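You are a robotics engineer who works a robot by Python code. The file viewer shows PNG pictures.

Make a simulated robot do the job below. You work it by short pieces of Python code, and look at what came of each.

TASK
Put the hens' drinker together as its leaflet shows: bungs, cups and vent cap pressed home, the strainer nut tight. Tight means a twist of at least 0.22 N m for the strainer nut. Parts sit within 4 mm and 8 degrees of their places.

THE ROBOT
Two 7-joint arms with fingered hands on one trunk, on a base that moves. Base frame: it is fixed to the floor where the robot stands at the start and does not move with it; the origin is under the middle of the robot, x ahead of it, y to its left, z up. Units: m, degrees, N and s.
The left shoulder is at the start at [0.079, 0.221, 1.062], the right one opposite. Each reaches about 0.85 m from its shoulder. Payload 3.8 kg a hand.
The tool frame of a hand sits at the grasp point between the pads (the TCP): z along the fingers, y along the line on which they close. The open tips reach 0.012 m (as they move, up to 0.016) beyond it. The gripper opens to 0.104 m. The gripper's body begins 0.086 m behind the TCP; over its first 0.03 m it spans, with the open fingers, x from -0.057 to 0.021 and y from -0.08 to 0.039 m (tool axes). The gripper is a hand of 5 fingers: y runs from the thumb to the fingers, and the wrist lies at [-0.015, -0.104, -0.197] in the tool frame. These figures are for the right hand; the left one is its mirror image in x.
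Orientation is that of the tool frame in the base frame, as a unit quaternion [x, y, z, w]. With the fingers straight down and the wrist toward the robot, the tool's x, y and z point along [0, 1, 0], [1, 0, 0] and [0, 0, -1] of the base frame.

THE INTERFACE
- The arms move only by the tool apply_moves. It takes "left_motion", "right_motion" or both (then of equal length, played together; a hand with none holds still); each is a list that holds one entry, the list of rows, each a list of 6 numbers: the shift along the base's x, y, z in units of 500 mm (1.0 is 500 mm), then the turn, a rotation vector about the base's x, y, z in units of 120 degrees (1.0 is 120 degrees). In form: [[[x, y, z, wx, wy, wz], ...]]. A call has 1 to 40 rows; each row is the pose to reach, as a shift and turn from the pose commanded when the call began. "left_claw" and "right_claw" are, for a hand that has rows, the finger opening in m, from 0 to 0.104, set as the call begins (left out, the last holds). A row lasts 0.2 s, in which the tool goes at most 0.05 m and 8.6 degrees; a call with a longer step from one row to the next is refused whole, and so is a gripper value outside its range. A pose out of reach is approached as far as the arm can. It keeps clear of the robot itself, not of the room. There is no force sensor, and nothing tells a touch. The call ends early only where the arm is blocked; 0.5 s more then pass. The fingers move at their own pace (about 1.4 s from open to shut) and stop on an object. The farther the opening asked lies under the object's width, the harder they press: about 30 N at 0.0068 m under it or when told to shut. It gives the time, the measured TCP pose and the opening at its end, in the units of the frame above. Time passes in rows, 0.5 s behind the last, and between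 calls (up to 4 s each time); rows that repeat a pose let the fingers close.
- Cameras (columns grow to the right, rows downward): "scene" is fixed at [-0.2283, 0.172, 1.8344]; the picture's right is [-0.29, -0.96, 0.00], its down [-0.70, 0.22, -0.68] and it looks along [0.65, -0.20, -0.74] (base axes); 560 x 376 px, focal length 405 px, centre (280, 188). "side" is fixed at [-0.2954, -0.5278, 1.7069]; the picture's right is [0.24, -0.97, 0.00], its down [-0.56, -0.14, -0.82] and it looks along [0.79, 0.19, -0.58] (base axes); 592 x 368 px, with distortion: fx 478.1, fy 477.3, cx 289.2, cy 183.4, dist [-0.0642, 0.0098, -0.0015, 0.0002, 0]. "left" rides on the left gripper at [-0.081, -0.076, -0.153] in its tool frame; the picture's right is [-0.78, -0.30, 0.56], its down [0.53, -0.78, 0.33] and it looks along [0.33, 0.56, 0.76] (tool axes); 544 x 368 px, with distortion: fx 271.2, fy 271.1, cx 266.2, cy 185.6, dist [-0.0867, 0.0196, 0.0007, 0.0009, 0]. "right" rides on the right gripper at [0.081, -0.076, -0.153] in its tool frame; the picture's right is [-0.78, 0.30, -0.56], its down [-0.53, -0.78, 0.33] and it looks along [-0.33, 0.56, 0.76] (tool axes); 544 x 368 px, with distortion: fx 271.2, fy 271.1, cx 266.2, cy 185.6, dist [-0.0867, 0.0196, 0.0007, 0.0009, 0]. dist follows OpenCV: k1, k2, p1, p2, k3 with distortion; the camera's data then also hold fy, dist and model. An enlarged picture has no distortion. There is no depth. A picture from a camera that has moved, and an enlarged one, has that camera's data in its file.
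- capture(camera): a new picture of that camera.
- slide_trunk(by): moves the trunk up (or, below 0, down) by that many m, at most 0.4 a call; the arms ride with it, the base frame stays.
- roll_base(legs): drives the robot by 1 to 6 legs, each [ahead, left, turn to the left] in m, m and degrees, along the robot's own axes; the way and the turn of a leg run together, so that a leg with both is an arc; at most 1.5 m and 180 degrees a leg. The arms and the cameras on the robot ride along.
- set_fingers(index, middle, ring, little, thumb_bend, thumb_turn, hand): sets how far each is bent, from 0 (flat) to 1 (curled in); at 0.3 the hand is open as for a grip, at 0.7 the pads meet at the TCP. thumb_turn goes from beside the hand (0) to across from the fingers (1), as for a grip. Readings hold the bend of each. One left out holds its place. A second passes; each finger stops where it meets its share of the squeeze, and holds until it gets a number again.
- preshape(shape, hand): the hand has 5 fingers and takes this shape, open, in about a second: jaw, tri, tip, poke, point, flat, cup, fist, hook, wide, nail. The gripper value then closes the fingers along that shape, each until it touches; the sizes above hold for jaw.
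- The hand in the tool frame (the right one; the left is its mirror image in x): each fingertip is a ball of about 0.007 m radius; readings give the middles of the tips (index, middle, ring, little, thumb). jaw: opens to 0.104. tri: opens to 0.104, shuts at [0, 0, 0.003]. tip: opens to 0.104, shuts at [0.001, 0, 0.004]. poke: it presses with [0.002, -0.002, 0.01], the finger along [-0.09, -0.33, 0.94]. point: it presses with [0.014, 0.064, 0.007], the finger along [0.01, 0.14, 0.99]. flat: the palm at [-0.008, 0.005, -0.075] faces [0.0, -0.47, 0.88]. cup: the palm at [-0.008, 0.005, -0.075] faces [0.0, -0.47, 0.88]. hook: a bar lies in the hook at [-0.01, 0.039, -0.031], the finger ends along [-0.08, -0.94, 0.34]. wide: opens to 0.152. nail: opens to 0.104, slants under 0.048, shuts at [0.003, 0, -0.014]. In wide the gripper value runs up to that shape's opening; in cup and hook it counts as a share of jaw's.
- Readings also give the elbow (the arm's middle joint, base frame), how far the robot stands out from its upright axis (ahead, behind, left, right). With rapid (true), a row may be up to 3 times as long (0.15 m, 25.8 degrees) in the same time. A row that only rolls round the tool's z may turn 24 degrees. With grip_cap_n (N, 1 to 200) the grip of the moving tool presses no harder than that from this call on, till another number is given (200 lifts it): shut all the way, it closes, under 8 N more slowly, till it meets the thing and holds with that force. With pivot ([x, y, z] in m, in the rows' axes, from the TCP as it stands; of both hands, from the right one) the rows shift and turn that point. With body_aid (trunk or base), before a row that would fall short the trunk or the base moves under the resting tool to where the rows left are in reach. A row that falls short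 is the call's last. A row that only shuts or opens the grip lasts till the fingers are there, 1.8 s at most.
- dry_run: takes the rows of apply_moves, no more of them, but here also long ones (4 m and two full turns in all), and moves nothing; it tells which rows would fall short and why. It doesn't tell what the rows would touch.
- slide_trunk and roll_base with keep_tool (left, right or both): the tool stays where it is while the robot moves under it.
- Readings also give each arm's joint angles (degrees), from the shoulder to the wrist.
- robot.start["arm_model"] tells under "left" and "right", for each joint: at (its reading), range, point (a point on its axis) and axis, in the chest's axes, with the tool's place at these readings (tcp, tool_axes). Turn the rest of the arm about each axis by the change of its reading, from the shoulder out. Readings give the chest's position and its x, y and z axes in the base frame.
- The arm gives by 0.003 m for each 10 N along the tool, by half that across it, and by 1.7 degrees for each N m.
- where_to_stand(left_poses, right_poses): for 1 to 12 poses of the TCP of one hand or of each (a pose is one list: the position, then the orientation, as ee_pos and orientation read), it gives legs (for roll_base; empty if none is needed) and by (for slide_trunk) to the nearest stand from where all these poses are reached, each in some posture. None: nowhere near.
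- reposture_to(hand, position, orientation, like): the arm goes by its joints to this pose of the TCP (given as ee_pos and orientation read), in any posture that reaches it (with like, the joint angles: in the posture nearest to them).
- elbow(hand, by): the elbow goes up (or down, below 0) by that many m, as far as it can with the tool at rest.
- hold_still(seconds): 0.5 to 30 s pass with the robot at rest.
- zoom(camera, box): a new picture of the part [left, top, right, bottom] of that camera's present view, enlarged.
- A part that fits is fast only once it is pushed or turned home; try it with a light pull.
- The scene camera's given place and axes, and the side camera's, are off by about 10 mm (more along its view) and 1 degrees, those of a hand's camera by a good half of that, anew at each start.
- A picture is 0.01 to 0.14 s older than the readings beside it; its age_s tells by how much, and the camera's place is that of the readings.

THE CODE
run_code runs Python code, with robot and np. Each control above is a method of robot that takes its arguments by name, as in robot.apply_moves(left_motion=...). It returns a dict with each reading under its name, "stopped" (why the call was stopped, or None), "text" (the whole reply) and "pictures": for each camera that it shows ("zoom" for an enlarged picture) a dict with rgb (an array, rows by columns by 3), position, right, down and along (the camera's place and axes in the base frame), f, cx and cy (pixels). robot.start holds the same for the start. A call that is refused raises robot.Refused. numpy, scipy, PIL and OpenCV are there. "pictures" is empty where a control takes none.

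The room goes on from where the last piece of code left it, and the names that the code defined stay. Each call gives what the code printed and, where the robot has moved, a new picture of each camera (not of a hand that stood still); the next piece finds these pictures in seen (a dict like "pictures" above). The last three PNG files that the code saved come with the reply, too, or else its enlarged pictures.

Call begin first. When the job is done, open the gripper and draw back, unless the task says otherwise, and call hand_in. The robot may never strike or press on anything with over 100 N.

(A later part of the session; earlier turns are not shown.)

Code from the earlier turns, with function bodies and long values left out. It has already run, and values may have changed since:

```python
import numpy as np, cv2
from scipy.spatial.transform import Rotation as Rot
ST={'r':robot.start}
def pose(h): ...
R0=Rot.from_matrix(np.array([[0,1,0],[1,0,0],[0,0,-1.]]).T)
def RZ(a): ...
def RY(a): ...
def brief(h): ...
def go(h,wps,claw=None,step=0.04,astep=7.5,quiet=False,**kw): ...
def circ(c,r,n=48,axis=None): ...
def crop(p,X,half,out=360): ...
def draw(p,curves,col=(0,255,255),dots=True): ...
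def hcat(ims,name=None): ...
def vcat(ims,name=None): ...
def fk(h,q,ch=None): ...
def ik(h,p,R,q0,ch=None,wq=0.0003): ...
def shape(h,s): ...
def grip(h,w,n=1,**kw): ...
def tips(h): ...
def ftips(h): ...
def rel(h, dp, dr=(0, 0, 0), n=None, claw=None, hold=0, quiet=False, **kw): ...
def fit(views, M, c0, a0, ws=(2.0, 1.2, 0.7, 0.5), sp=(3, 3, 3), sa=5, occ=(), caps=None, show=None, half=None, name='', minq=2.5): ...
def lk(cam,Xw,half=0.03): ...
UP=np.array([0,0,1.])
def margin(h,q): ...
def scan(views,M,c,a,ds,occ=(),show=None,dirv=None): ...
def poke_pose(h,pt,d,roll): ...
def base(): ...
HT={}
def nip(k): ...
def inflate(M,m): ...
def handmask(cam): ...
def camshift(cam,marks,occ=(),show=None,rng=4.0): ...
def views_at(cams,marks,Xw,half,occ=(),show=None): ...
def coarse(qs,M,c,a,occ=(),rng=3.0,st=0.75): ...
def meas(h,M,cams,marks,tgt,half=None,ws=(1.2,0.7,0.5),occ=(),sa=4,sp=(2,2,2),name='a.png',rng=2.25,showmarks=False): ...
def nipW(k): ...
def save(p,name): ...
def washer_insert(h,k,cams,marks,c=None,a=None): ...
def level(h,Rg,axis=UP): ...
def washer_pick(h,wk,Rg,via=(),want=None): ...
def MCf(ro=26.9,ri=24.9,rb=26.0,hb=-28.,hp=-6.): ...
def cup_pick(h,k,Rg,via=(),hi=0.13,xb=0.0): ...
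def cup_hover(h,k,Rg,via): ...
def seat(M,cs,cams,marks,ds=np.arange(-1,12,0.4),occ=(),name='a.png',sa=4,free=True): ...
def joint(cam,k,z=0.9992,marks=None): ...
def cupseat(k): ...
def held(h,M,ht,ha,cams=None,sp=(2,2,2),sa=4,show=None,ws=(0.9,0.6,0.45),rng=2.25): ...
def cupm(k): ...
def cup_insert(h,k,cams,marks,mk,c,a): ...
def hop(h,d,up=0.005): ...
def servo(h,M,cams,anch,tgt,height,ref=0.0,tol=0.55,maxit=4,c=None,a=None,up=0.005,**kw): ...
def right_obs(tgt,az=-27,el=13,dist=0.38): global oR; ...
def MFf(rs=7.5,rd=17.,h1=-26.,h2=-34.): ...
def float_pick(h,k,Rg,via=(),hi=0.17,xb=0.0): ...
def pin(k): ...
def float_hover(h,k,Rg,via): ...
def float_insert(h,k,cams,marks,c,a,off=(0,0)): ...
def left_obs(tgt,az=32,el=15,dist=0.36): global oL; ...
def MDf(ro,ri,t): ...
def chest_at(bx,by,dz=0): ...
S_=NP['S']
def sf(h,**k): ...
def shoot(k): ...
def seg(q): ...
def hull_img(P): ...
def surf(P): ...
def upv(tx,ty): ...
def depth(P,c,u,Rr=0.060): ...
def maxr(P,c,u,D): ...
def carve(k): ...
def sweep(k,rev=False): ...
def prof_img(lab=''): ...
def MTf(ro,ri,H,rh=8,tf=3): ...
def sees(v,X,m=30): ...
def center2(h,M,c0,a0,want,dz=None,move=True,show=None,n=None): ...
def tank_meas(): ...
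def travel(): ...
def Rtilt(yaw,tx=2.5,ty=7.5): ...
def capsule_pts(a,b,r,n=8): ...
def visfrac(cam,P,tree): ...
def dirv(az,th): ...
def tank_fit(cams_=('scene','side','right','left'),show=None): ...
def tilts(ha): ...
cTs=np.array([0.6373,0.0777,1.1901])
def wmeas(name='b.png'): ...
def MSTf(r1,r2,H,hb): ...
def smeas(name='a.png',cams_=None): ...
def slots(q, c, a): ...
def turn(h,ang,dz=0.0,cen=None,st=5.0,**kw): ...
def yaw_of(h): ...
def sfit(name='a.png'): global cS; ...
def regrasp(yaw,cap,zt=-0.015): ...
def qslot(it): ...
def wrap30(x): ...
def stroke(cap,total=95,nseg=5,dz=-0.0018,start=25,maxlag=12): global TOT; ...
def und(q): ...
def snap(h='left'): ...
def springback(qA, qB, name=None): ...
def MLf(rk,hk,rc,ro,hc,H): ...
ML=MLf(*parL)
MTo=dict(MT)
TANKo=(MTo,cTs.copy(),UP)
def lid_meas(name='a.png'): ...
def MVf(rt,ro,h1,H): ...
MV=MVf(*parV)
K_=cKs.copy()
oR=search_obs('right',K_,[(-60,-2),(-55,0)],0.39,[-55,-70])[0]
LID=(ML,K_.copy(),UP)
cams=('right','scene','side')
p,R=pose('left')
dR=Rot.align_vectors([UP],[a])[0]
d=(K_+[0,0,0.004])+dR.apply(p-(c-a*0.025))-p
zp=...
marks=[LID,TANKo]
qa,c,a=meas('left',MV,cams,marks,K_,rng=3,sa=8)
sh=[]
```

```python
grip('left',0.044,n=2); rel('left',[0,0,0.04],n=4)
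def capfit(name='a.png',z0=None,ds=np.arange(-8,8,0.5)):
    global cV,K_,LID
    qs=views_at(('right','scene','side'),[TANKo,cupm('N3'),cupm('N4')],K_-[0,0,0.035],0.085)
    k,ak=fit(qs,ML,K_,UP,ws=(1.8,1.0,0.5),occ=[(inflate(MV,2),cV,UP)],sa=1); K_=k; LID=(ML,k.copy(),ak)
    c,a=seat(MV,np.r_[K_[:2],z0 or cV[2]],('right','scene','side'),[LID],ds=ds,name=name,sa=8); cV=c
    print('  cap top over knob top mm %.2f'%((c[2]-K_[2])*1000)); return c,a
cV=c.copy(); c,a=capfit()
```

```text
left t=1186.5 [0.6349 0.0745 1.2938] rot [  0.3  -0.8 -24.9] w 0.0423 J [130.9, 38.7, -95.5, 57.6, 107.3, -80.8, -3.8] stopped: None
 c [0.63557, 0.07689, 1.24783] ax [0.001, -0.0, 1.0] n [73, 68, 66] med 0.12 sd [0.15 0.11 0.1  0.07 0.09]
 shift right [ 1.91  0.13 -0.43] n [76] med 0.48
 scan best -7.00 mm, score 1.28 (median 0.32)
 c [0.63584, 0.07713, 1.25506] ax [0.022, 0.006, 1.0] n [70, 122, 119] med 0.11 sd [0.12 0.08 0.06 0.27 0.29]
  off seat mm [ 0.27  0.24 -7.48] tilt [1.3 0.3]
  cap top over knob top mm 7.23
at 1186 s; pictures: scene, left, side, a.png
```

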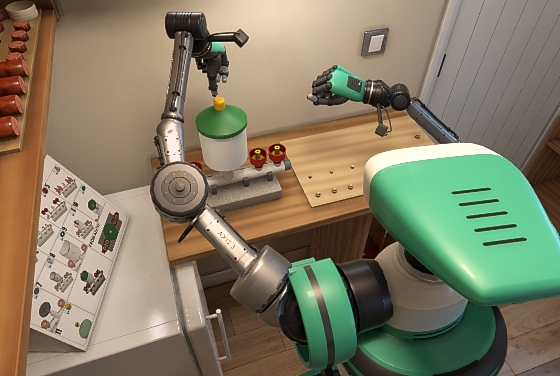

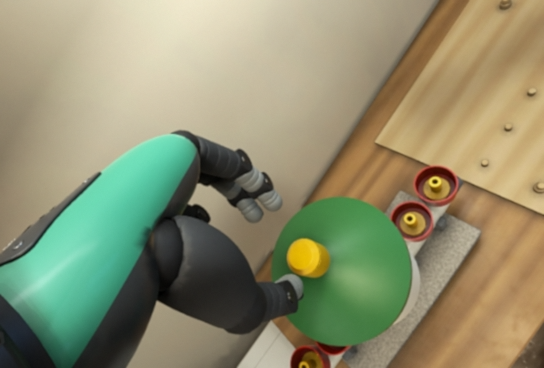

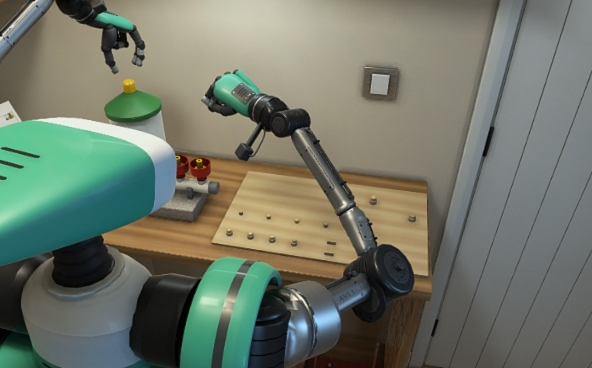

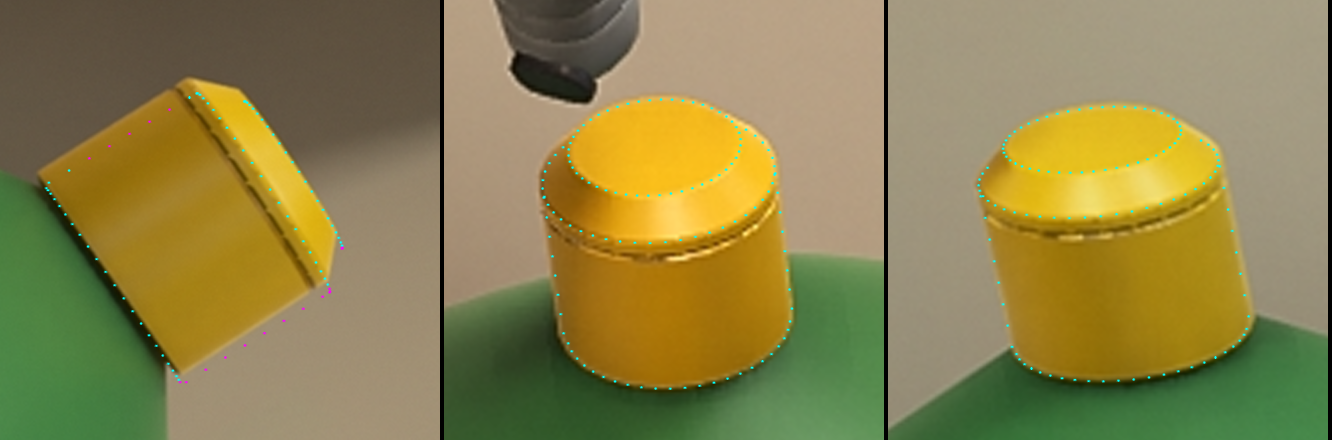

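```python
rel('left',[-0.01,0,0.02],n=2); shape('left','poke'); grip('left',0.0,grip_cap_n=200) if False else None; tips('left')
for roll in (0,15,25,40):
    p,R=poke_pose('left',cV+[0,0,0.01],[0,0,-1.],roll); q,ep,er=ik('left',p,R,ST['r']['left_joint angles']); print(roll,p.round(3),(R*R0.inv()).as_rotvec(degrees=True).round(0),q,round(ep,4),margin('left',q),fk('left',q)[2][3].round(3))
p,R=poke_pose('left',cV+[0,0,0.012],[0,0,-1.],25); RPk=R
go('left',[(p+[0,0,0.02],R,0.02),(p,R,0.008)]); tips('left')
qs=views_at(('right','scene','side'),[TANKo,LID],cV+[0,0,0.008],0.03)
ims=[draw(crop(q,cV+[0,0,0.008],0.03,500),[circ(cV,0.01),cV+np.linspace(0,0.03,16)[:,None]*UP])['rgb'] for q in qs]; hcat(ims,'a.png'); print(ftips('left')[0]-cV)
```

```text
left t=1187.3 [0.6269 0.0749 1.3136] rot [  0.3  -0.8 -24.9] w 0.0423 J [132.5, 38.0, -94.5, 56.2, 107.2, -83.3, -3.8] stopped: None
poke 0.0001 [0.66, 0.9, 0.93, 0.92, 1.0, 0.95] [[-0.0015, 0.0056, 0.0043], [0.0088, -0.0037, -0.0415], [0.025, -0.007, -0.0522], [0.0389, -0.0085, -0.0545], [-0.0101, -0.0001, -0.0379]]
0 [0.635 0.08  1.275] [ -5. -19.  -1.] [114.  56. -75.  92.  73. -72.  38.] 0.0 43.0 [0.239 0.274 1.254]
15 [0.635 0.08  1.275] [ -8. -18. -16.] [110.  56. -69.  86.  86. -68.  17.] 0.0 47.0 [0.242 0.274 1.244]
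25 [0.636 0.08  1.275] [-10. -18. -26.] [107.  55. -65.  80.  94. -69.   2.] 0.0 46.0 [0.247 0.272 1.237]
40 [0.637 0.08  1.275] [-12. -17. -41.] [104.  49. -59.  67. 105. -76. -18.] 0.0 39.0 [0.271 0.252 1.233]
left t=1190.5 [0.6352 0.0821 1.276 ] rot [ -9.7 -17.7 -25.7] w 0.0001 J [125.3, 57.1, -91.3, 79.5, 108.0, -59.6, 0.2] stopped: None
poke 0.0001 [0.71, 0.93, 0.95, 0.96, 1.0, 1.0] [[-0.0022, 0.0003, 0.003], [0.0093, -0.0041, -0.0469], [0.0248, -0.0068, -0.056], [0.0368, -0.0098, -0.062], [-0.0056, -0.0033, -0.0406]]
 shift right [ 2.85 -1.74 -0.02] n [59, 82] med 0.66
[-0.0006  0.0022  0.0184]
at 1190 s; pictures: scene, left, side, a.png
```

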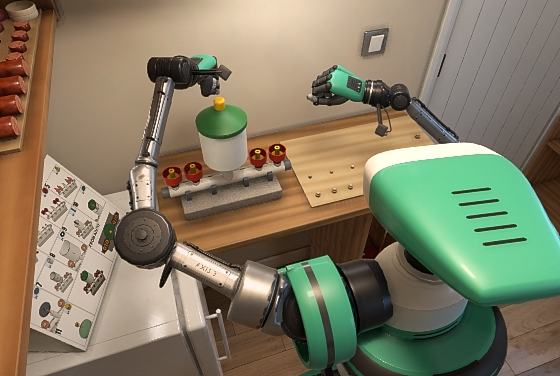

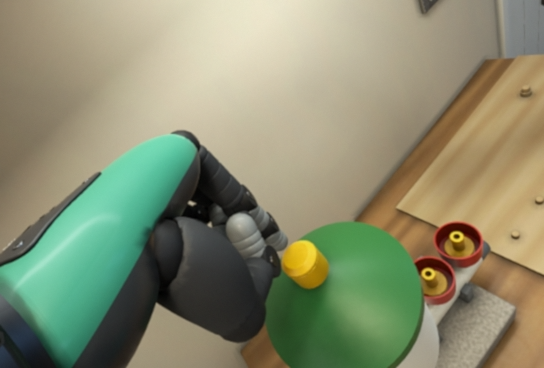

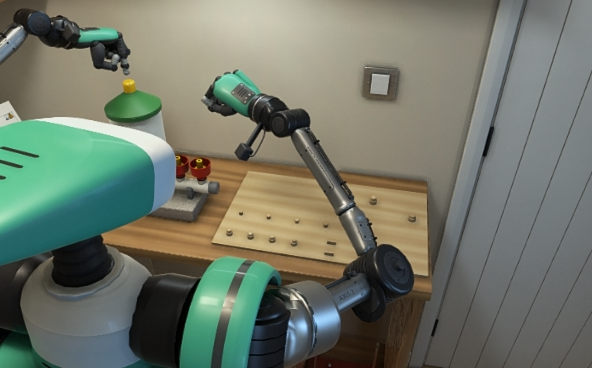

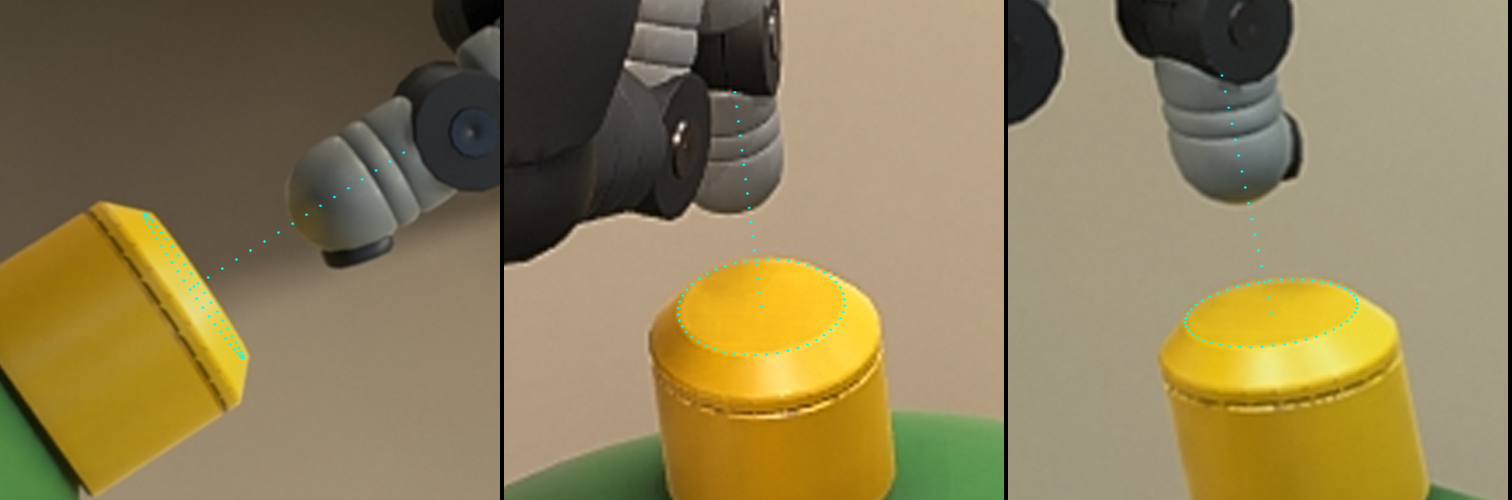

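```python
rel('left',[0.0005,-0.0016,-0.0125],n=4); z0=pose('left')[0][2]; cmd=0
for dz in (0.004,0.004,0.003,0.002,0.002):
    rel('left',[0,0,-dz],n=3,quiet=True); cmd+=dz; p=pose('left')[0]; give=cmd-(z0-p[2])
    print('cmd %.1f give %.1f mm'%(cmd*1000,give*1000),p,ST['r']['left_fingertips'][0],ST['r']['stopped'])
    if give>0.0085 or ST['r']['stopped']: break
q=lk('right',cV,0.035); save(crop(q,cV,0.035,600),'b.png')
rel('left',[0,0,cmd+0.02],n=6)
TANKo=(MTo,cTs.copy(),UP); c,a=capfit(ds=np.arange(-4,3,0.3))
```

```text
left t=1191.5 [0.6351 0.0793 1.2645] rot [ -9.7 -17.7 -25.7] w 0.0001 J [124.2, 58.0, -91.5, 81.3, 107.2, -58.2, 0.8] stopped: None
cmd 4.0 give 1.0 mm [0.6351 0.0803 1.2615] [-0.0022, 0.0003, 0.003] None
cmd 8.0 give 5.9 mm [0.6334 0.0816 1.2624] [-0.0018, 0.002, 0.0043] None
cmd 11.0 give 8.9 mm [0.6338 0.0818 1.2624] [-0.0018, 0.002, 0.0043] None
left t=1195.5 [0.6331 0.0809 1.2845] rot [ -9.6 -17.8 -25.8] w 0.0001 J [125.5, 56.4, -91.0, 78.7, 108.0, -60.2, 0.2] stopped: None
 c [0.63557, 0.07718, 1.24769] ax [0.001, 0.001, 1.0] n [46, 68, 58] med 0.08 sd [0.13 0.1  0.09 0.07 0.07]
 shift right [ 1.98 -0.21  0.07] n [73] med 0.67
 scan best 0.50 mm, score 1.39 (median 0.79)
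 c [0.63513, 0.07713, 1.2554] ax [0.009, 0.011, 1.0] n [89, 122, 119] med 0.10 sd [0.1  0.07 0.05 0.27 0.25]
  off seat mm [-0.44 -0.05  0.34] tilt [0.5 0.7]
  cap top over knob top mm 7.71
at 1196 s; pictures: scene, left, side, b.png, a.png
```

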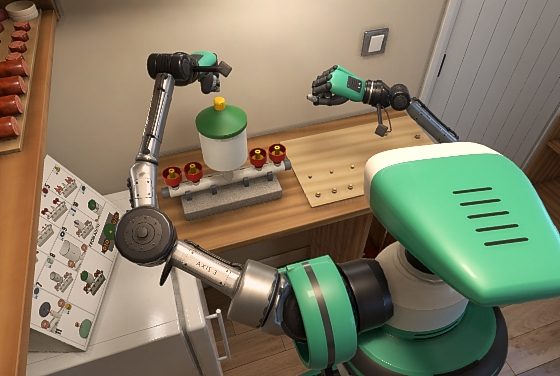

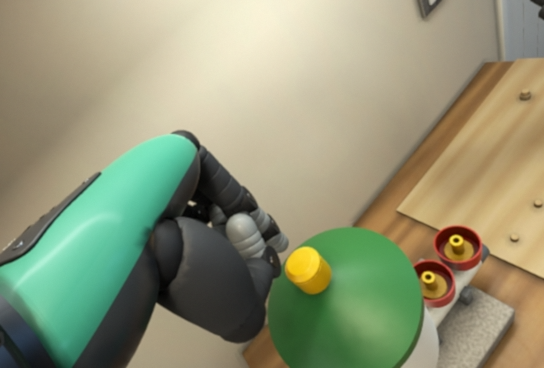

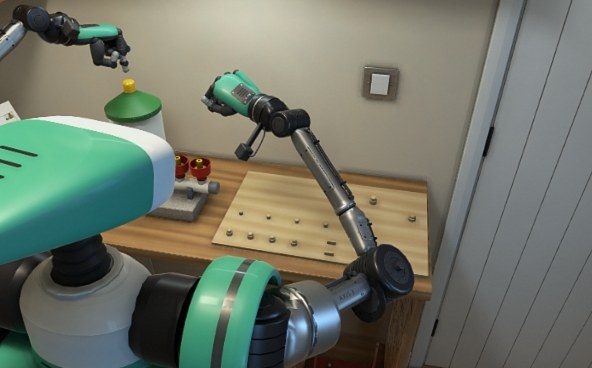

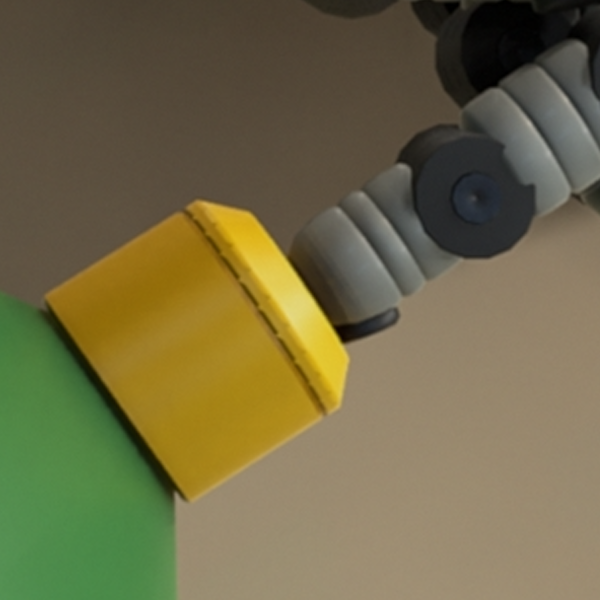

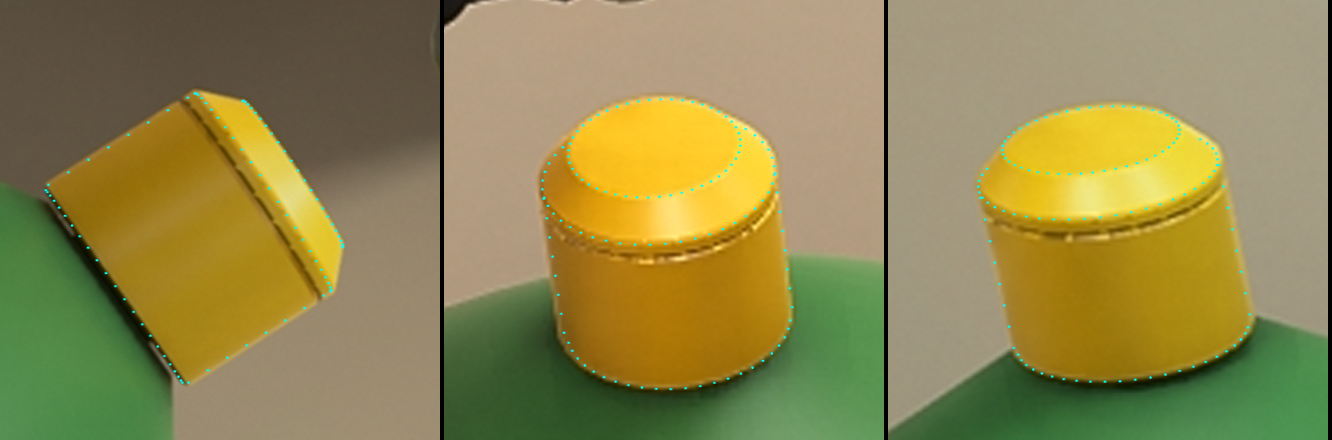

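```python
Rg=RZ(-25)*R0
go('left',[(cV+[0,0,0.045],Rg,0.015)]); shape('left','tri'); grip('left',0.044,n=4,grip_cap_n=6); tips('left')
wantV=np.array([0.0005,0.001,-0.010])
center2('left',MV,cV,UP,wantV,dz=-0.03); center2('left',MV,cV,UP,wantV); d=center2('left',MV,cV,UP,wantV,move=False)
if np.abs(d).max()>0.0008: rel('left',d*0.7,n=1)
grip('left',0.0,grip_cap_n=6,n=2); tips('left')
def both(name):
    qs=views_at(('right','scene','side'),[TANKo,cupm('N3'),cupm('N4')],K_-[0,0,0.028],0.085)
    oc=[(inflate(MV,2),cV,UP)]; d=scan(qs,ML,K_,UP,np.arange(-1,7,0.4),occ=oc)
    k,ak=fit(qs,ML,K_+[0,0,d/1000],UP,ws=(2.0,1.2,0.6),occ=oc,sa=2)
    d=scan(qs,MV,cV,UP,np.arange(-1,7,0.4)); c,a=fit(qs,MV,cV+[0,0,d/1000],UP,ws=(1.8,1.0,0.6))
    print('  lid rise %.1f, cap rise %.1f mm'%((k[2]-K_[2])*1000,(c[2]-cV[2])*1000),'lid-tank xy',((k-ak*0.067-cTs)*1000).round(1)[:2])
    return hcat([crop(q,K_-[0,0,0.028],0.075,500)['rgb'] for q in qs]),k,ak
i0,_,_=both('a'); rel('left',[0,0,0.005],n=4); i1,k,ak=both('b'); vcat([i0,i1],'a.png')
```

```text
left t=1196.7 [0.6354 0.0752 1.2995] rot [  0.1   0.1 -25.2] w 0.0001 J [129.9, 36.8, -93.7, 54.0, 106.7, -82.9, -5.2] stopped: None
tri 0.0431 [0.53, 0.53, 0.95, 0.96, 0.53, 1.0] [[-0.009, 0.0284, 0.0042], [0.0093, 0.0296, 0.0043], [0.0248, -0.0068, -0.056], [0.0355, -0.0085, -0.0621], [0.0, -0.0296, 0.0033]]
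 c [0.63395, 0.07603, 1.25759] ax [0.005, -0.001, 1.0] n [121] med 0.16 sd [0.14 0.09 0.28 0.36 0.37]
  in tool [ 0.176  -2.0398 42.18  ] need [ -2.93     1.0016 -52.1777]
left t=1201.4 [0.6319 0.0781 1.2696] rot [  0.1  -0.1 -25.2] w 0.0431 J [129.3, 41.5, -96.3, 62.2, 107.2, -78.9, -2.7] stopped: None
 c [0.6339, 0.07671, 1.25754] ax [0.009, -0.001, 1.0] n [127] med 0.22 sd [0.17 0.1  0.27 0.36 0.4 ]
  in tool [ 0.1032  1.2905 12.5332] need [  0.0882  -0.4555 -22.5338]
left t=1202.6 [0.6332 0.0767 1.2476] rot [  0.1  -0.1 -25.2] w 0.0431 J [127.6, 44.0, -96.3, 66.8, 105.9, -76.5, -1.1] stopped: None
 c [0.63376, 0.07598, 1.2576] ax [0.007, -0.001, 1.0] n [128] med 0.20 sd [0.18 0.12 0.29 0.36 0.4 ]
  in tool [  1.0361   0.9572 -10.1109] need [0.1903 0.503  0.1112]
tri 0.0179 [0.64, 0.62, 0.99, 1.0, 0.62, 1.0] [[-0.0092, 0.0145, 0.004], [0.0095, 0.0166, 0.004], [0.0256, -0.0084, -0.0618], [0.0367, -0.0078, -0.0676], [-0.0005, -0.0188, 0.0034]]
 scan best -0.20 mm, score 1.30 (median 0.28)
 c [0.63546, 0.07821, 1.2477] ax [-0.0, 0.001, 1.0] n [46, 67, 58] med 0.09 sd [0.15 0.1  0.1  0.07 0.09]
 scan best 0.20 mm, score 1.36 (median 0.57)
 c [0.63531, 0.07801, 1.25526] ax [0.013, 0.01, 1.0] n [66, 54, 90] med 0.14 sd [0.15 0.11 0.08 0.33 0.32]
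  lid rise 0.0, cap rise -0.1 mm lid-tank xy [-1.8  0.4]
left t=1205.6 [0.6328 0.0762 1.2533] rot [  0.1  -0.1 -25.2] w 0.0176 J [127.8, 43.4, -96.0, 65.6, 106.1, -77.2, -1.4] stopped: None
 scan best 5.40 mm, score 1.25 (median 0.66)
 c [0.63553, 0.07818, 1.25289] ax [-0.003, 0.019, 1.0] n [45, 66, 58] med 0.10 sd [0.16 0.1  0.11 0.08 0.08]
 scan best 5.40 mm, score 1.34 (median 0.83)
 c [0.63531, 0.0781, 1.26048] ax [0.009, 0.03, 1.0] n [71, 51, 93] med 0.16 sd [0.16 0.12 0.08 0.36 0.37]
  lid rise 5.2, cap rise 5.1 mm lid-tank xy [-1.6 -0.8]
at 1206 s; pictures: scene, left, side, a.png
```

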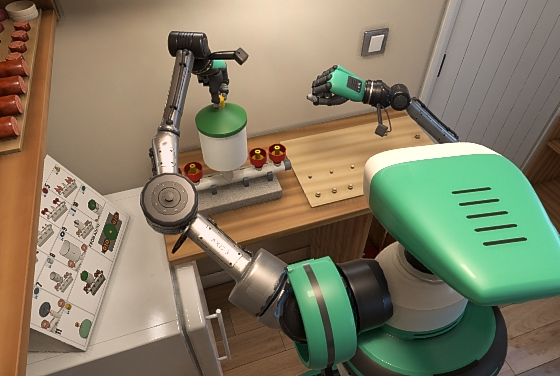

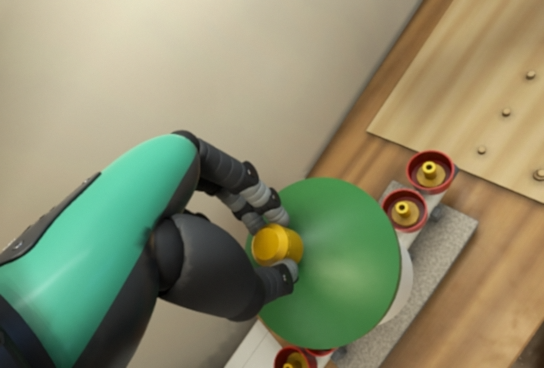

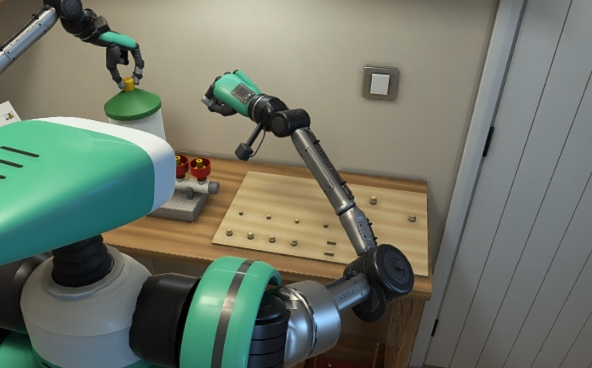

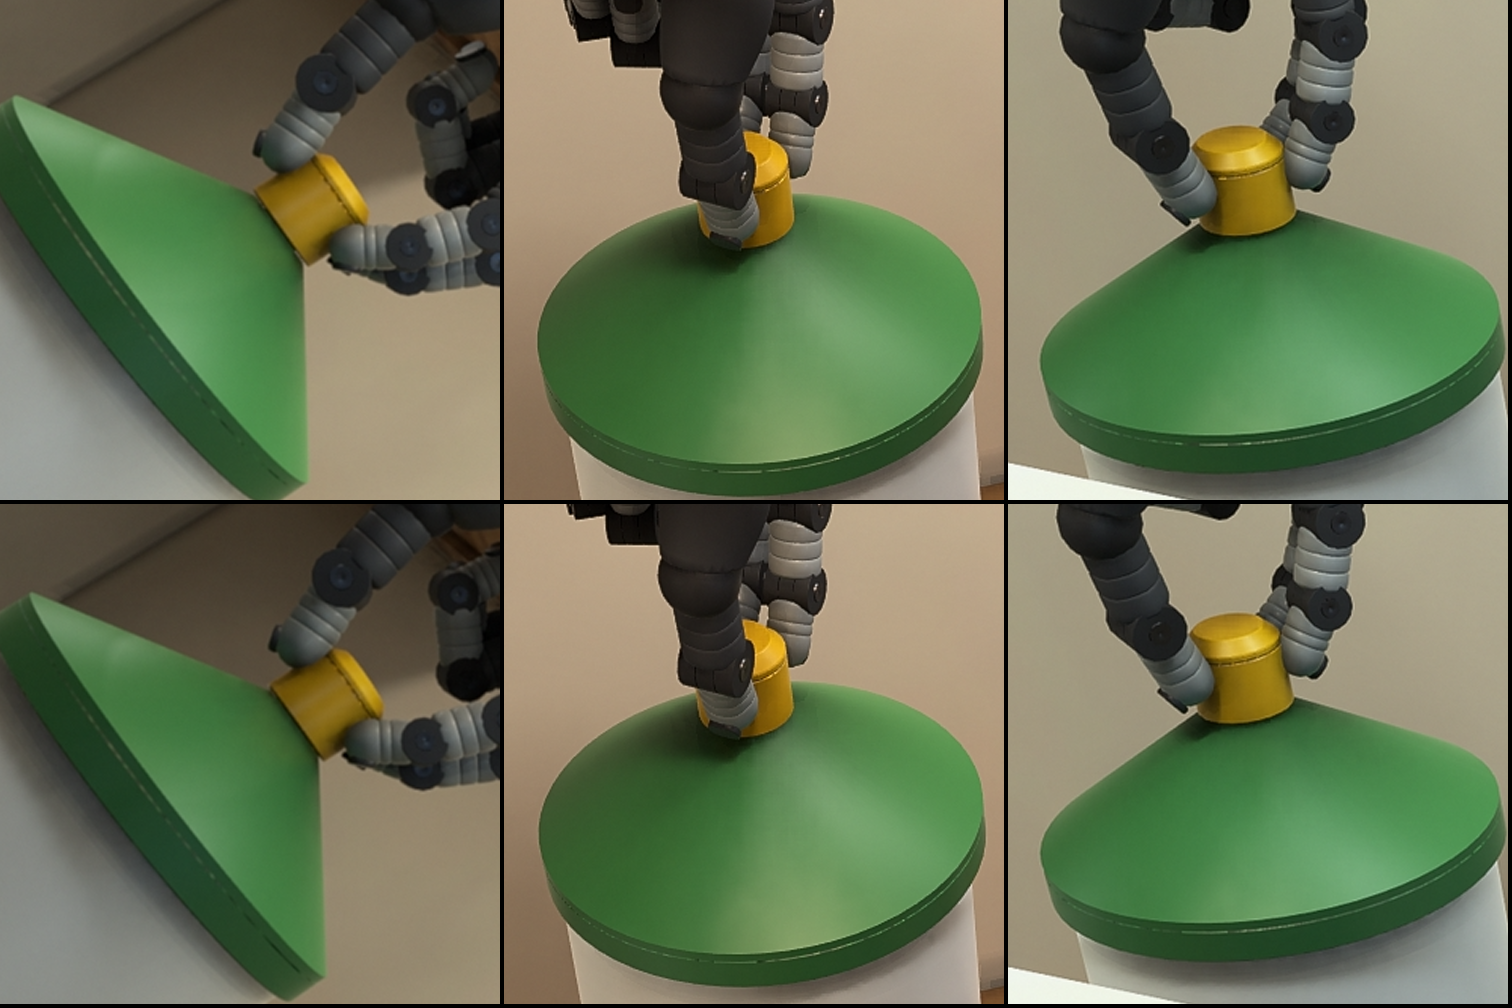

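```python
rel('left',[0.0014,0.0,0.0],n=2,quiet=True); rel('left',[0,0,-0.0065],n=4); i0,k,ak=both('a')
grip('left',0.046,n=2); rel('left',[0,0,0.05],n=5)
i1,k,ak=both('b'); vcat([i0,i1],'a.png'); print('lid',k,np.degrees(ak[:2]).round(2),'off stud axis mm',((k-S_)*1000).round(1)[:2])
```

```text
left t=1207.9 [0.6345 0.0757 1.2475] rot [  0.1  -0.1 -25.2] w 0.0176 J [127.2, 43.7, -95.9, 66.0, 105.8, -76.6, -1.4] stopped: None
 scan best 0.60 mm, score 1.17 (median 0.40)
 c [0.63698, 0.07856, 1.24772] ax [0.0, 0.001, 1.0] n [46, 66, 58] med 0.10 sd [0.16 0.11 0.12 0.08 0.1 ]
 scan best 0.60 mm, score 1.28 (median 0.59)
 c [0.63696, 0.07839, 1.25521] ax [0.015, 0.011, 1.0] n [73, 51, 92] med 0.15 sd [0.14 0.11 0.07 0.35 0.34]
  lid rise 0.0, cap rise -0.2 mm lid-tank xy [-0.4  0.8]
left t=1211.1 [0.6359 0.0751 1.2959] rot [  0.1  -0.1 -25.2] w 0.0441 J [131.3, 37.3, -96.2, 55.0, 108.6, -81.8, -5.1] stopped: None
 scan best 0.60 mm, score 1.14 (median 0.40)
 c [0.63716, 0.07858, 1.24771] ax [0.001, 0.001, 1.0] n [46, 67, 58] med 0.11 sd [0.16 0.11 0.11 0.09 0.1 ]
 scan best 0.60 mm, score 1.22 (median 0.60)
 c [0.63705, 0.07856, 1.25522] ax [0.02, 0.004, 1.0] n [89, 121, 113] med 0.14 sd [0.11 0.08 0.06 0.31 0.3 ]
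  lid rise 0.0, cap rise -0.2 mm lid-tank xy [-0.2  0.8]
lid [0.6372 0.0786 1.2477] [0.06 0.07] off stud axis mm [0.4 0.5]
at 1211 s; pictures: scene, left, side, a.png
```

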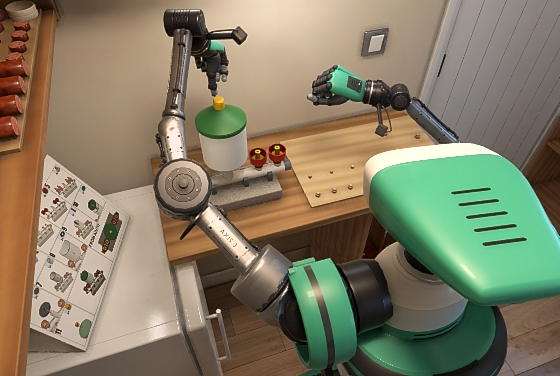

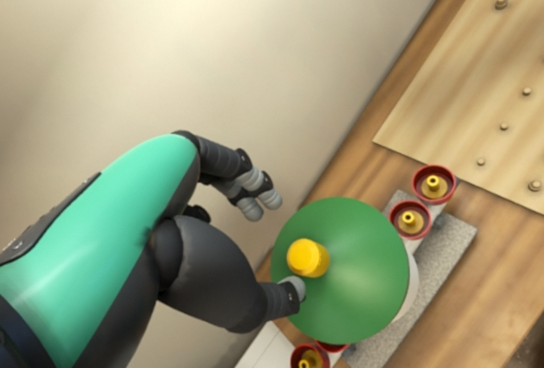

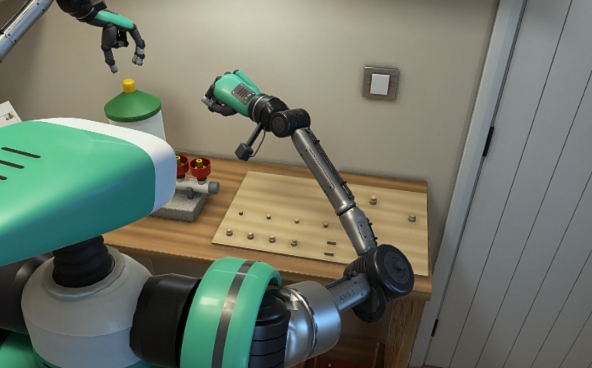

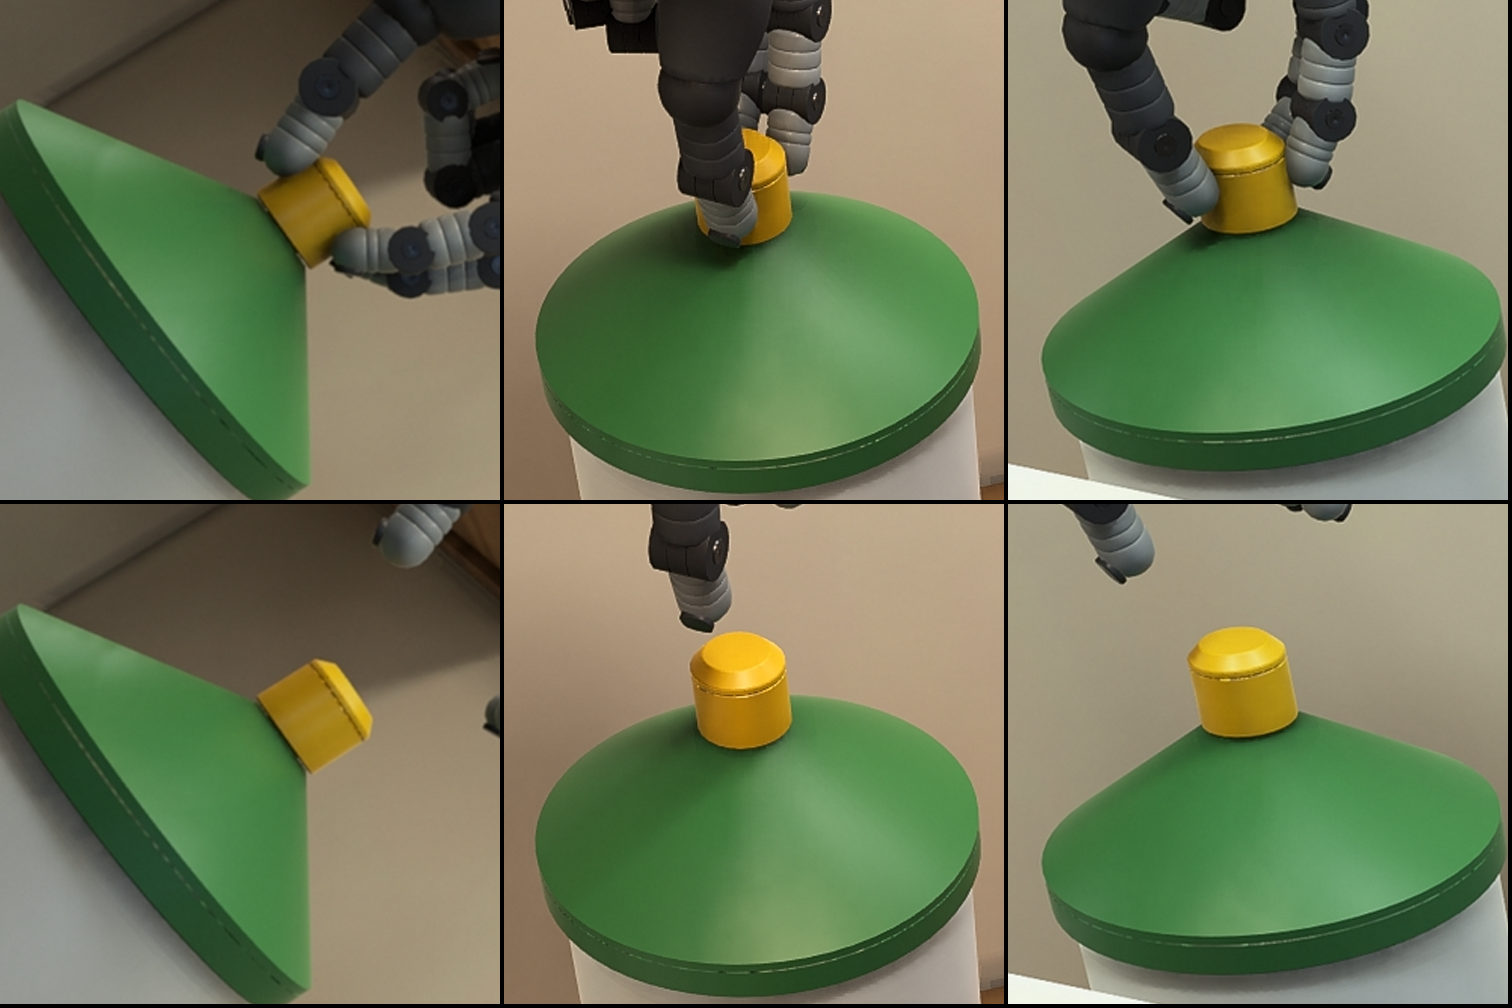

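```python
print(pose('left'), pose('right'))
go('left',[([0.636,0.075,1.31],pose('left')[1])])
go('left',[([0.50,0.03,1.32],pose('left')[1])])
print(pose('left'))
go('right',[(oR[4]+np.array([-0.03,-0.06,0]),oR[5]),([0.47,-0.33,1.2],RZ(40)*RY(-25)*R0)])
print(pose('right'))
```

```text
(array([0.6359, 0.0751, 1.2959]), Rotation.from_matrix(array([[ 0.4252,  0.9051,  0.0017],
                            [ 0.9051, -0.4252,  0.0011],
                            [ 0.0017,  0.0011, -1.    ]]))) (array([ 0.5974, -0.151 ,  1.2437]), Rotation.from_matrix(array([[-0.8071, -0.0091,  0.5904],
                            [ 0.4493,  0.6392,  0.6241],
                            [-0.383 ,  0.769 , -0.5118]])))
left t=1211.9 [0.6348 0.0759 1.3111] rot [  0.1  -0.1 -25.2] w 0.0441 J [131.9, 35.1, -95.4, 50.9, 108.6, -83.7, -6.5] stopped: None
left t=1213.3 [0.5026 0.032  1.32  ] rot [ -0.1  -0.1 -25. ] w 0.0441 J [140.6, 53.0, -92.1, 90.3, 108.4, -87.1, 16.9] stopped: None
(array([0.5026, 0.032 , 1.32  ]), Rotation.from_matrix(array([[ 0.4227,  0.9063,  0.0011],
                            [ 0.9063, -0.4227, -0.0017],
                            [-0.0011,  0.0017, -1.    ]])))
right t=1215.7 [ 0.4686 -0.3298  1.2013] rot [  8.5 -24.3  39.1] w 0.0956 J [68.5, 76.6, -31.4, 130.8, 90.4, -57.9, 16.8] stopped: None
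(array([ 0.4686, -0.3298,  1.2013]), Rotation.from_matrix(array([[-0.6388,  0.6944,  0.3312],
                            [ 0.7694,  0.5791,  0.2695],
                            [-0.0047,  0.427 , -0.9042]])))
at 1216 s; pictures: scene, right, left, side
```

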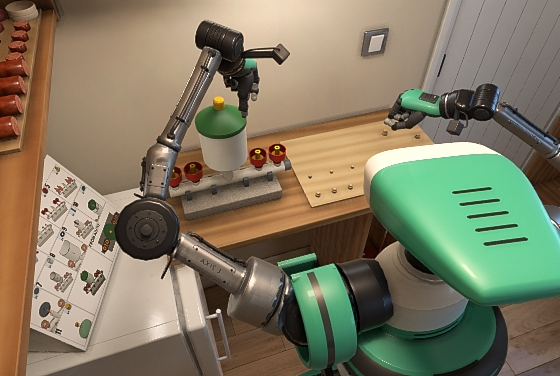

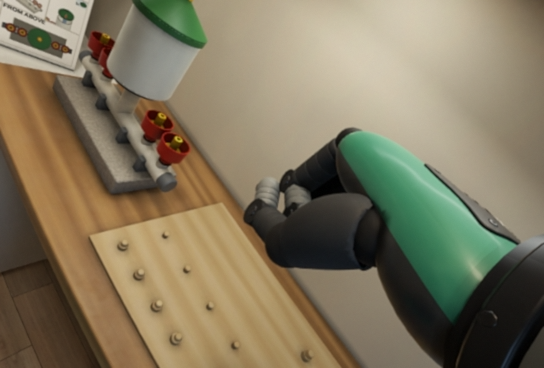

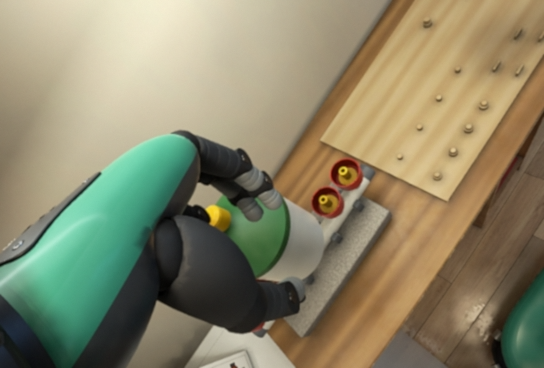

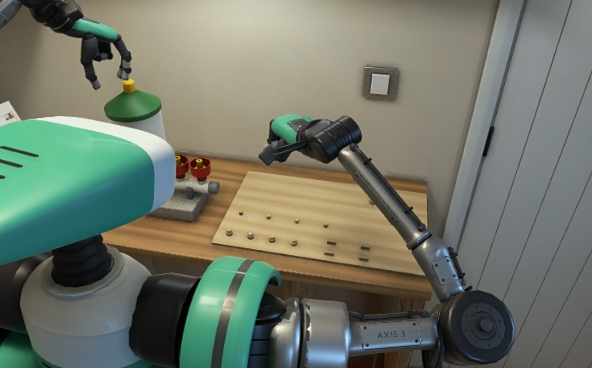

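```python
go('left',[([0.42,0.05,1.32],RZ(-25)*R0)])
shape('left','jaw'); shape('right','jaw')
grip('left',0.1); grip('right',0.1)
print(base())
import inspect
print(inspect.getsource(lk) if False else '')
from PIL import Image
z1=robot.zoom(camera='scene',box=[140,85,320,225])['pictures']['zoom']['rgb']
z2=robot.zoom(camera='right',box=[30,0,250,210])['pictures']['zoom']['rgb']
z3=robot.zoom(camera='scene',box=[15,145,135,360])['pictures']['zoom']['rgb']
Image.fromarray(z1).save('f1.png');Image.fromarray(z2).save('f2.png');Image.fromarray(z3).save('f3.png')
```

```text
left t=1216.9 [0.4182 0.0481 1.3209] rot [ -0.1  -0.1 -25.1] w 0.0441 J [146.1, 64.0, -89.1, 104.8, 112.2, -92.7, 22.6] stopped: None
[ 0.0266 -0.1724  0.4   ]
at 1221 s; pictures: scene, left, side, f1.png, f2.png, f3.png
```

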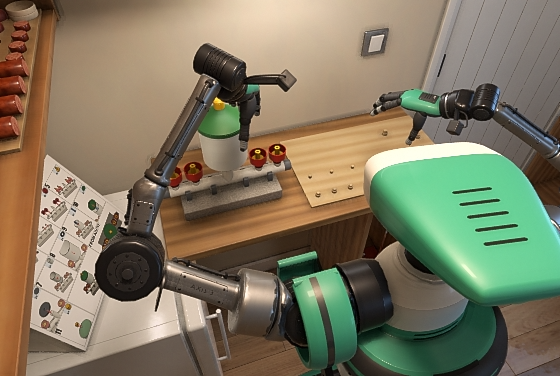

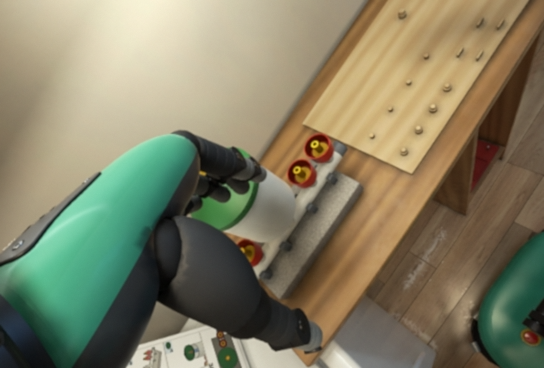

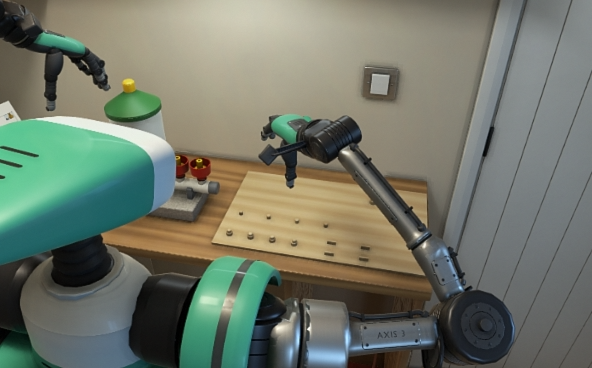

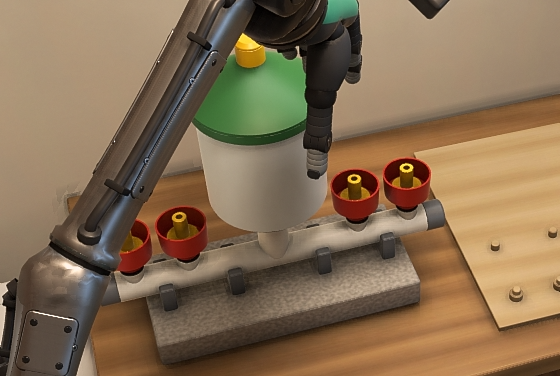

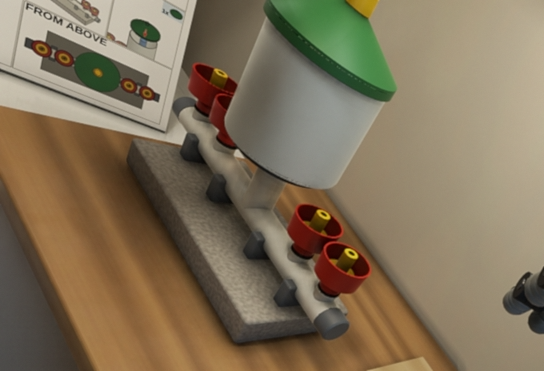

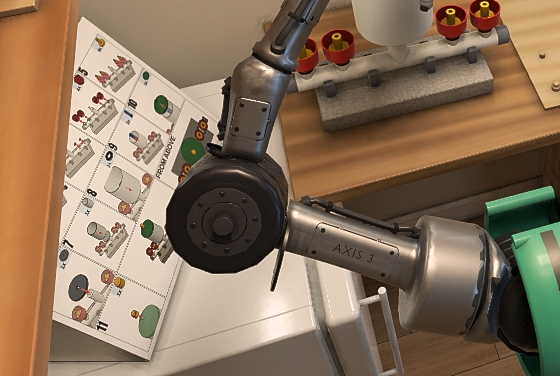

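```python
import types
names=[k for k,v in globals().items() if not k.startswith('_')]
print([k for k in names if isinstance(globals()[k],types.FunctionType)])
for k in names:
    v=globals()[k]
    if isinstance(v,np.ndarray) and v.size<=4 and v.dtype.kind=='f': print(k,np.round(v,4),end='; ')
z1=robot.zoom(camera='scene',box=[262,140,312,185])['pictures']['zoom']['rgb']
z2=robot.zoom(camera='right',box=[135,140,205,205])['pictures']['zoom']['rgb']
z3=robot.zoom(camera='side',box=[175,150,245,210])['pictures']['zoom']['rgb']
Image.fromarray(z1).save('f1.png');Image.fromarray(z2).save('f2.png');Image.fromarray(z3).save('f3.png')
```

```text
['save', 'zoomsave', 'Kd', 'Rc', 'ray', 'onz', 'proj', 'tri', 'upd', 'pose', 'RZ', 'RX', 'RY', 'rows_for', 'brief', 'go', 'dry', 'cap', 'zoom', 'mosaic', 'view', 'sheetof', 'least_squares', 'corr', 'pp', 'unpack', 'map_coordinates', 'gaussian_filter', 'circ', 'crop', 'draw', 'corrT', 'BA', 'edges', 'axis_of', 'circ2', 'collect', 'EBA', 'plane_img', 'side_img', 'hcat', 'vcat', 'xy0', 'chest', 'fk', 'ik', 'repost', 'Z', 'look', 'shape', 'grip', 'tips', 'ftips', 'ball', 'rel', 'settle', 'frame', 'inside', 'hidden', 'samples', 'capsules', 'occl', 'search', 'fit', 'lk', 'man', 'tcpc', 'intool', 'obs_pose', 'handpts', 'margin', 'search_obs', 'anchor', 'align', 'measB', 'remeasB', 'score', 'scan', 'gapB', 'poke_pose', 'boxpts', 'poseB', 'base', 'drive', 'center', 'held', 'MWf', 'dimfit', 'meas', 'nip', 'servo', 'washer_finish', 'washer_pick', 'seatedW', 'washer_place', 'inflate', 'lkm', 'handmask', 'camshift', 'views_at', 'coarse', 'nipW', 'washer_insert', 'level', 'MCf', 'cup_pick', 'cup_hover', 'seat', 'cupseat', 'joint', 'travel', 'cupm', 'cup_insert', 'hop', 'right_obs', 'MFf', 'float_pick', 'pin', 'float_hover', 'float_insert', 'f', 'left_obs',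 'MDf', 'chest_at', 'sf', 'shoot', 'seg', 'hull_img', 'binary_erosion', 'surf', 'upv', 'depth', 'maxr', 'carve', 'sweep', 'prof_img', 'MTf', 'sees', 'center2', 'tank_meas', 'Rtilt', 'capsule_pts', 'visfrac', 'dirv', 'tank_fit', 'tilts', 'wmeas', 'MSTf', 'smeas', 'slots', 'turn', 'yaw_of', 'sfit', 'regrasp', 'qslot', 'wrap30', 'stroke', 'und', 'snap', 'springback', 'MLf', 'lid_meas', 'MVf', 'capfit', 'both']
p [0.6338 0.0818 1.2624]; o [ 0.      0.0008 -0.    ]; v [ 0.      0.0008 -0.    ]; o1 [-0.2301  0.1813  1.8426]; a [0.0088 0.0114 0.9999]; b [ 0.0399 -0.5842  0.7   ]; n [-0.0323  0.6301  0.2784]; p_ [0.6262 0.2902 0.9764]; d [0.0002 0.0005 0.0001]; c [0.6351 0.0771 1.2554]; c2 [0.637  0.0768 1.0794]; B1 [ 0.5499 -0.4538  0.926 ]; B2 [ 0.5504 -0.4976  0.9266]; er2 [0. 0.]; tp [ 0.5  -0.42  1.18]; ayB [-0.0166  0.9999  0.    ]; cB2 [ 0.5509 -0.5163  0.9251]; aB2 [-0.0206  0.9998  0.0024]; cB1 [ 0.5493 -0.434   0.9257]; aB1 [ 0.0193 -0.9998  0.0036]; UP [0. 0. 1.]; MC [0.6367 0.078 ]; aM [-0.0344  0.9994  0.    ]; cPR [ 0.6428 -0.0977  0.9713]; aPR [ 0.0393 -0.9991 -0.0161]; pc [ 0.6122 -0.2294  0.9391]; dw [-0.0013 -0.0015 -0.0055]; ht [-0.0003  0.0019  0.0017]; ha [ 0.0306 -0.0008 -0.9995]; cPL [0.6307 0.2538 0.9713]; bk [ 0.6437 -0.1257  0.9713]; pP [0.6247 0.2909 0.9733]; tp_ [ 0.6444 -0.1387  0.9705]; TR [0.7115 0.537  1.1186]; BR [0.6722 0.391  0.8627]; BL [0.2726 0.5114 0.8592]; a_ [ 0.9223  0.1947 -0.3337]; pT [0.6366 0.0734 1.2219]; bkL [0.6297 0.2818 0.9713]; par [  7.4828  16.9392 -26.6582 -33.1897]; cBW [ 0.7094 -0.6226  0.9196]; tg [ 0.6421 -0.0776  1.0175]; cD [ 0.6149 -0.2232  0.9279]; aD [-0.1961 -0.0097  0.9805]; wantD [ 0.004  0.    -0.001]; pD [ 0.614  -0.2312  0.9263]; c0 [ 0.7453 -0.4289  0.9792]; S_ [0.6367 0.078  1.0843]; e [ 0.2728  0.2081 -0.2323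]; cDs [0.6361 0.0781 1.0603]; HP [0.56 0.02 1.17]; HC [0.56 0.02 1.23]; cT [ 0.7524 -0.2169  1.0391]; aT [-0.0013  0.0013  1.    ]; wantT [ 0.005  0.    -0.013]; pTk [ 0.7505 -0.2215  1.0261]; cTs [0.6373 0.0777 1.1901]; pW [0.6366 0.0789 1.0854]; camp [ 0.5783 -0.0531  1.4144]; wantW [0.0005 0.     0.002 ]; pP_ [ 0.7092 -0.6228  0.9221]; aT_ [-0.0063 -0.0244  0.9997]; c1 [0.6369 0.0774 1.0794]; a2 [-0.0157 -0.0309  0.9994]; cs [0.6367 0.078  1.0648]; cBWs [0.637  0.0775 1.065 ]; cST [ 0.61   -0.6346  1.0255]; wantS [ 0.0006  0.001  -0.014 ]; pS [0.6352 0.0777 1.1865]; cS [0.6367 0.078  1.1815]; it [-0.0006  0.0004 -0.015 ]; p0 [0.6348 0.078  1.1663]; dl [0.0006 0.0019]; fol [0. 0. 0.]; it1 [-0.0006  0.0004 -0.015 ]; cK [ 0.7473 -0.4319  0.9772]; wantL [ 0.0005  0.001  -0.01  ]; cK2 [ 0.7459 -0.4286  0.9772]; seatL [0.6373 0.0777 1.19  ]; pL_ [0.6353 0.0777 1.2644]; cKs [0.6368 0.0774 1.2476]; cVC [ 0.5521 -0.6102  0.9346]; parV [10.0609 13.5994  4.1233 25.0552]; wantV [ 0.0005  0.001  -0.01  ]; K_ [0.6356 0.0772 1.2477]; pV [0.6365 0.077  1.2752]; cV [0.6351 0.0771 1.2554]; ak [0.001  0.0013 1.    ];
at 1224 s; pictures: f1.png, f2.png, f3.png
```

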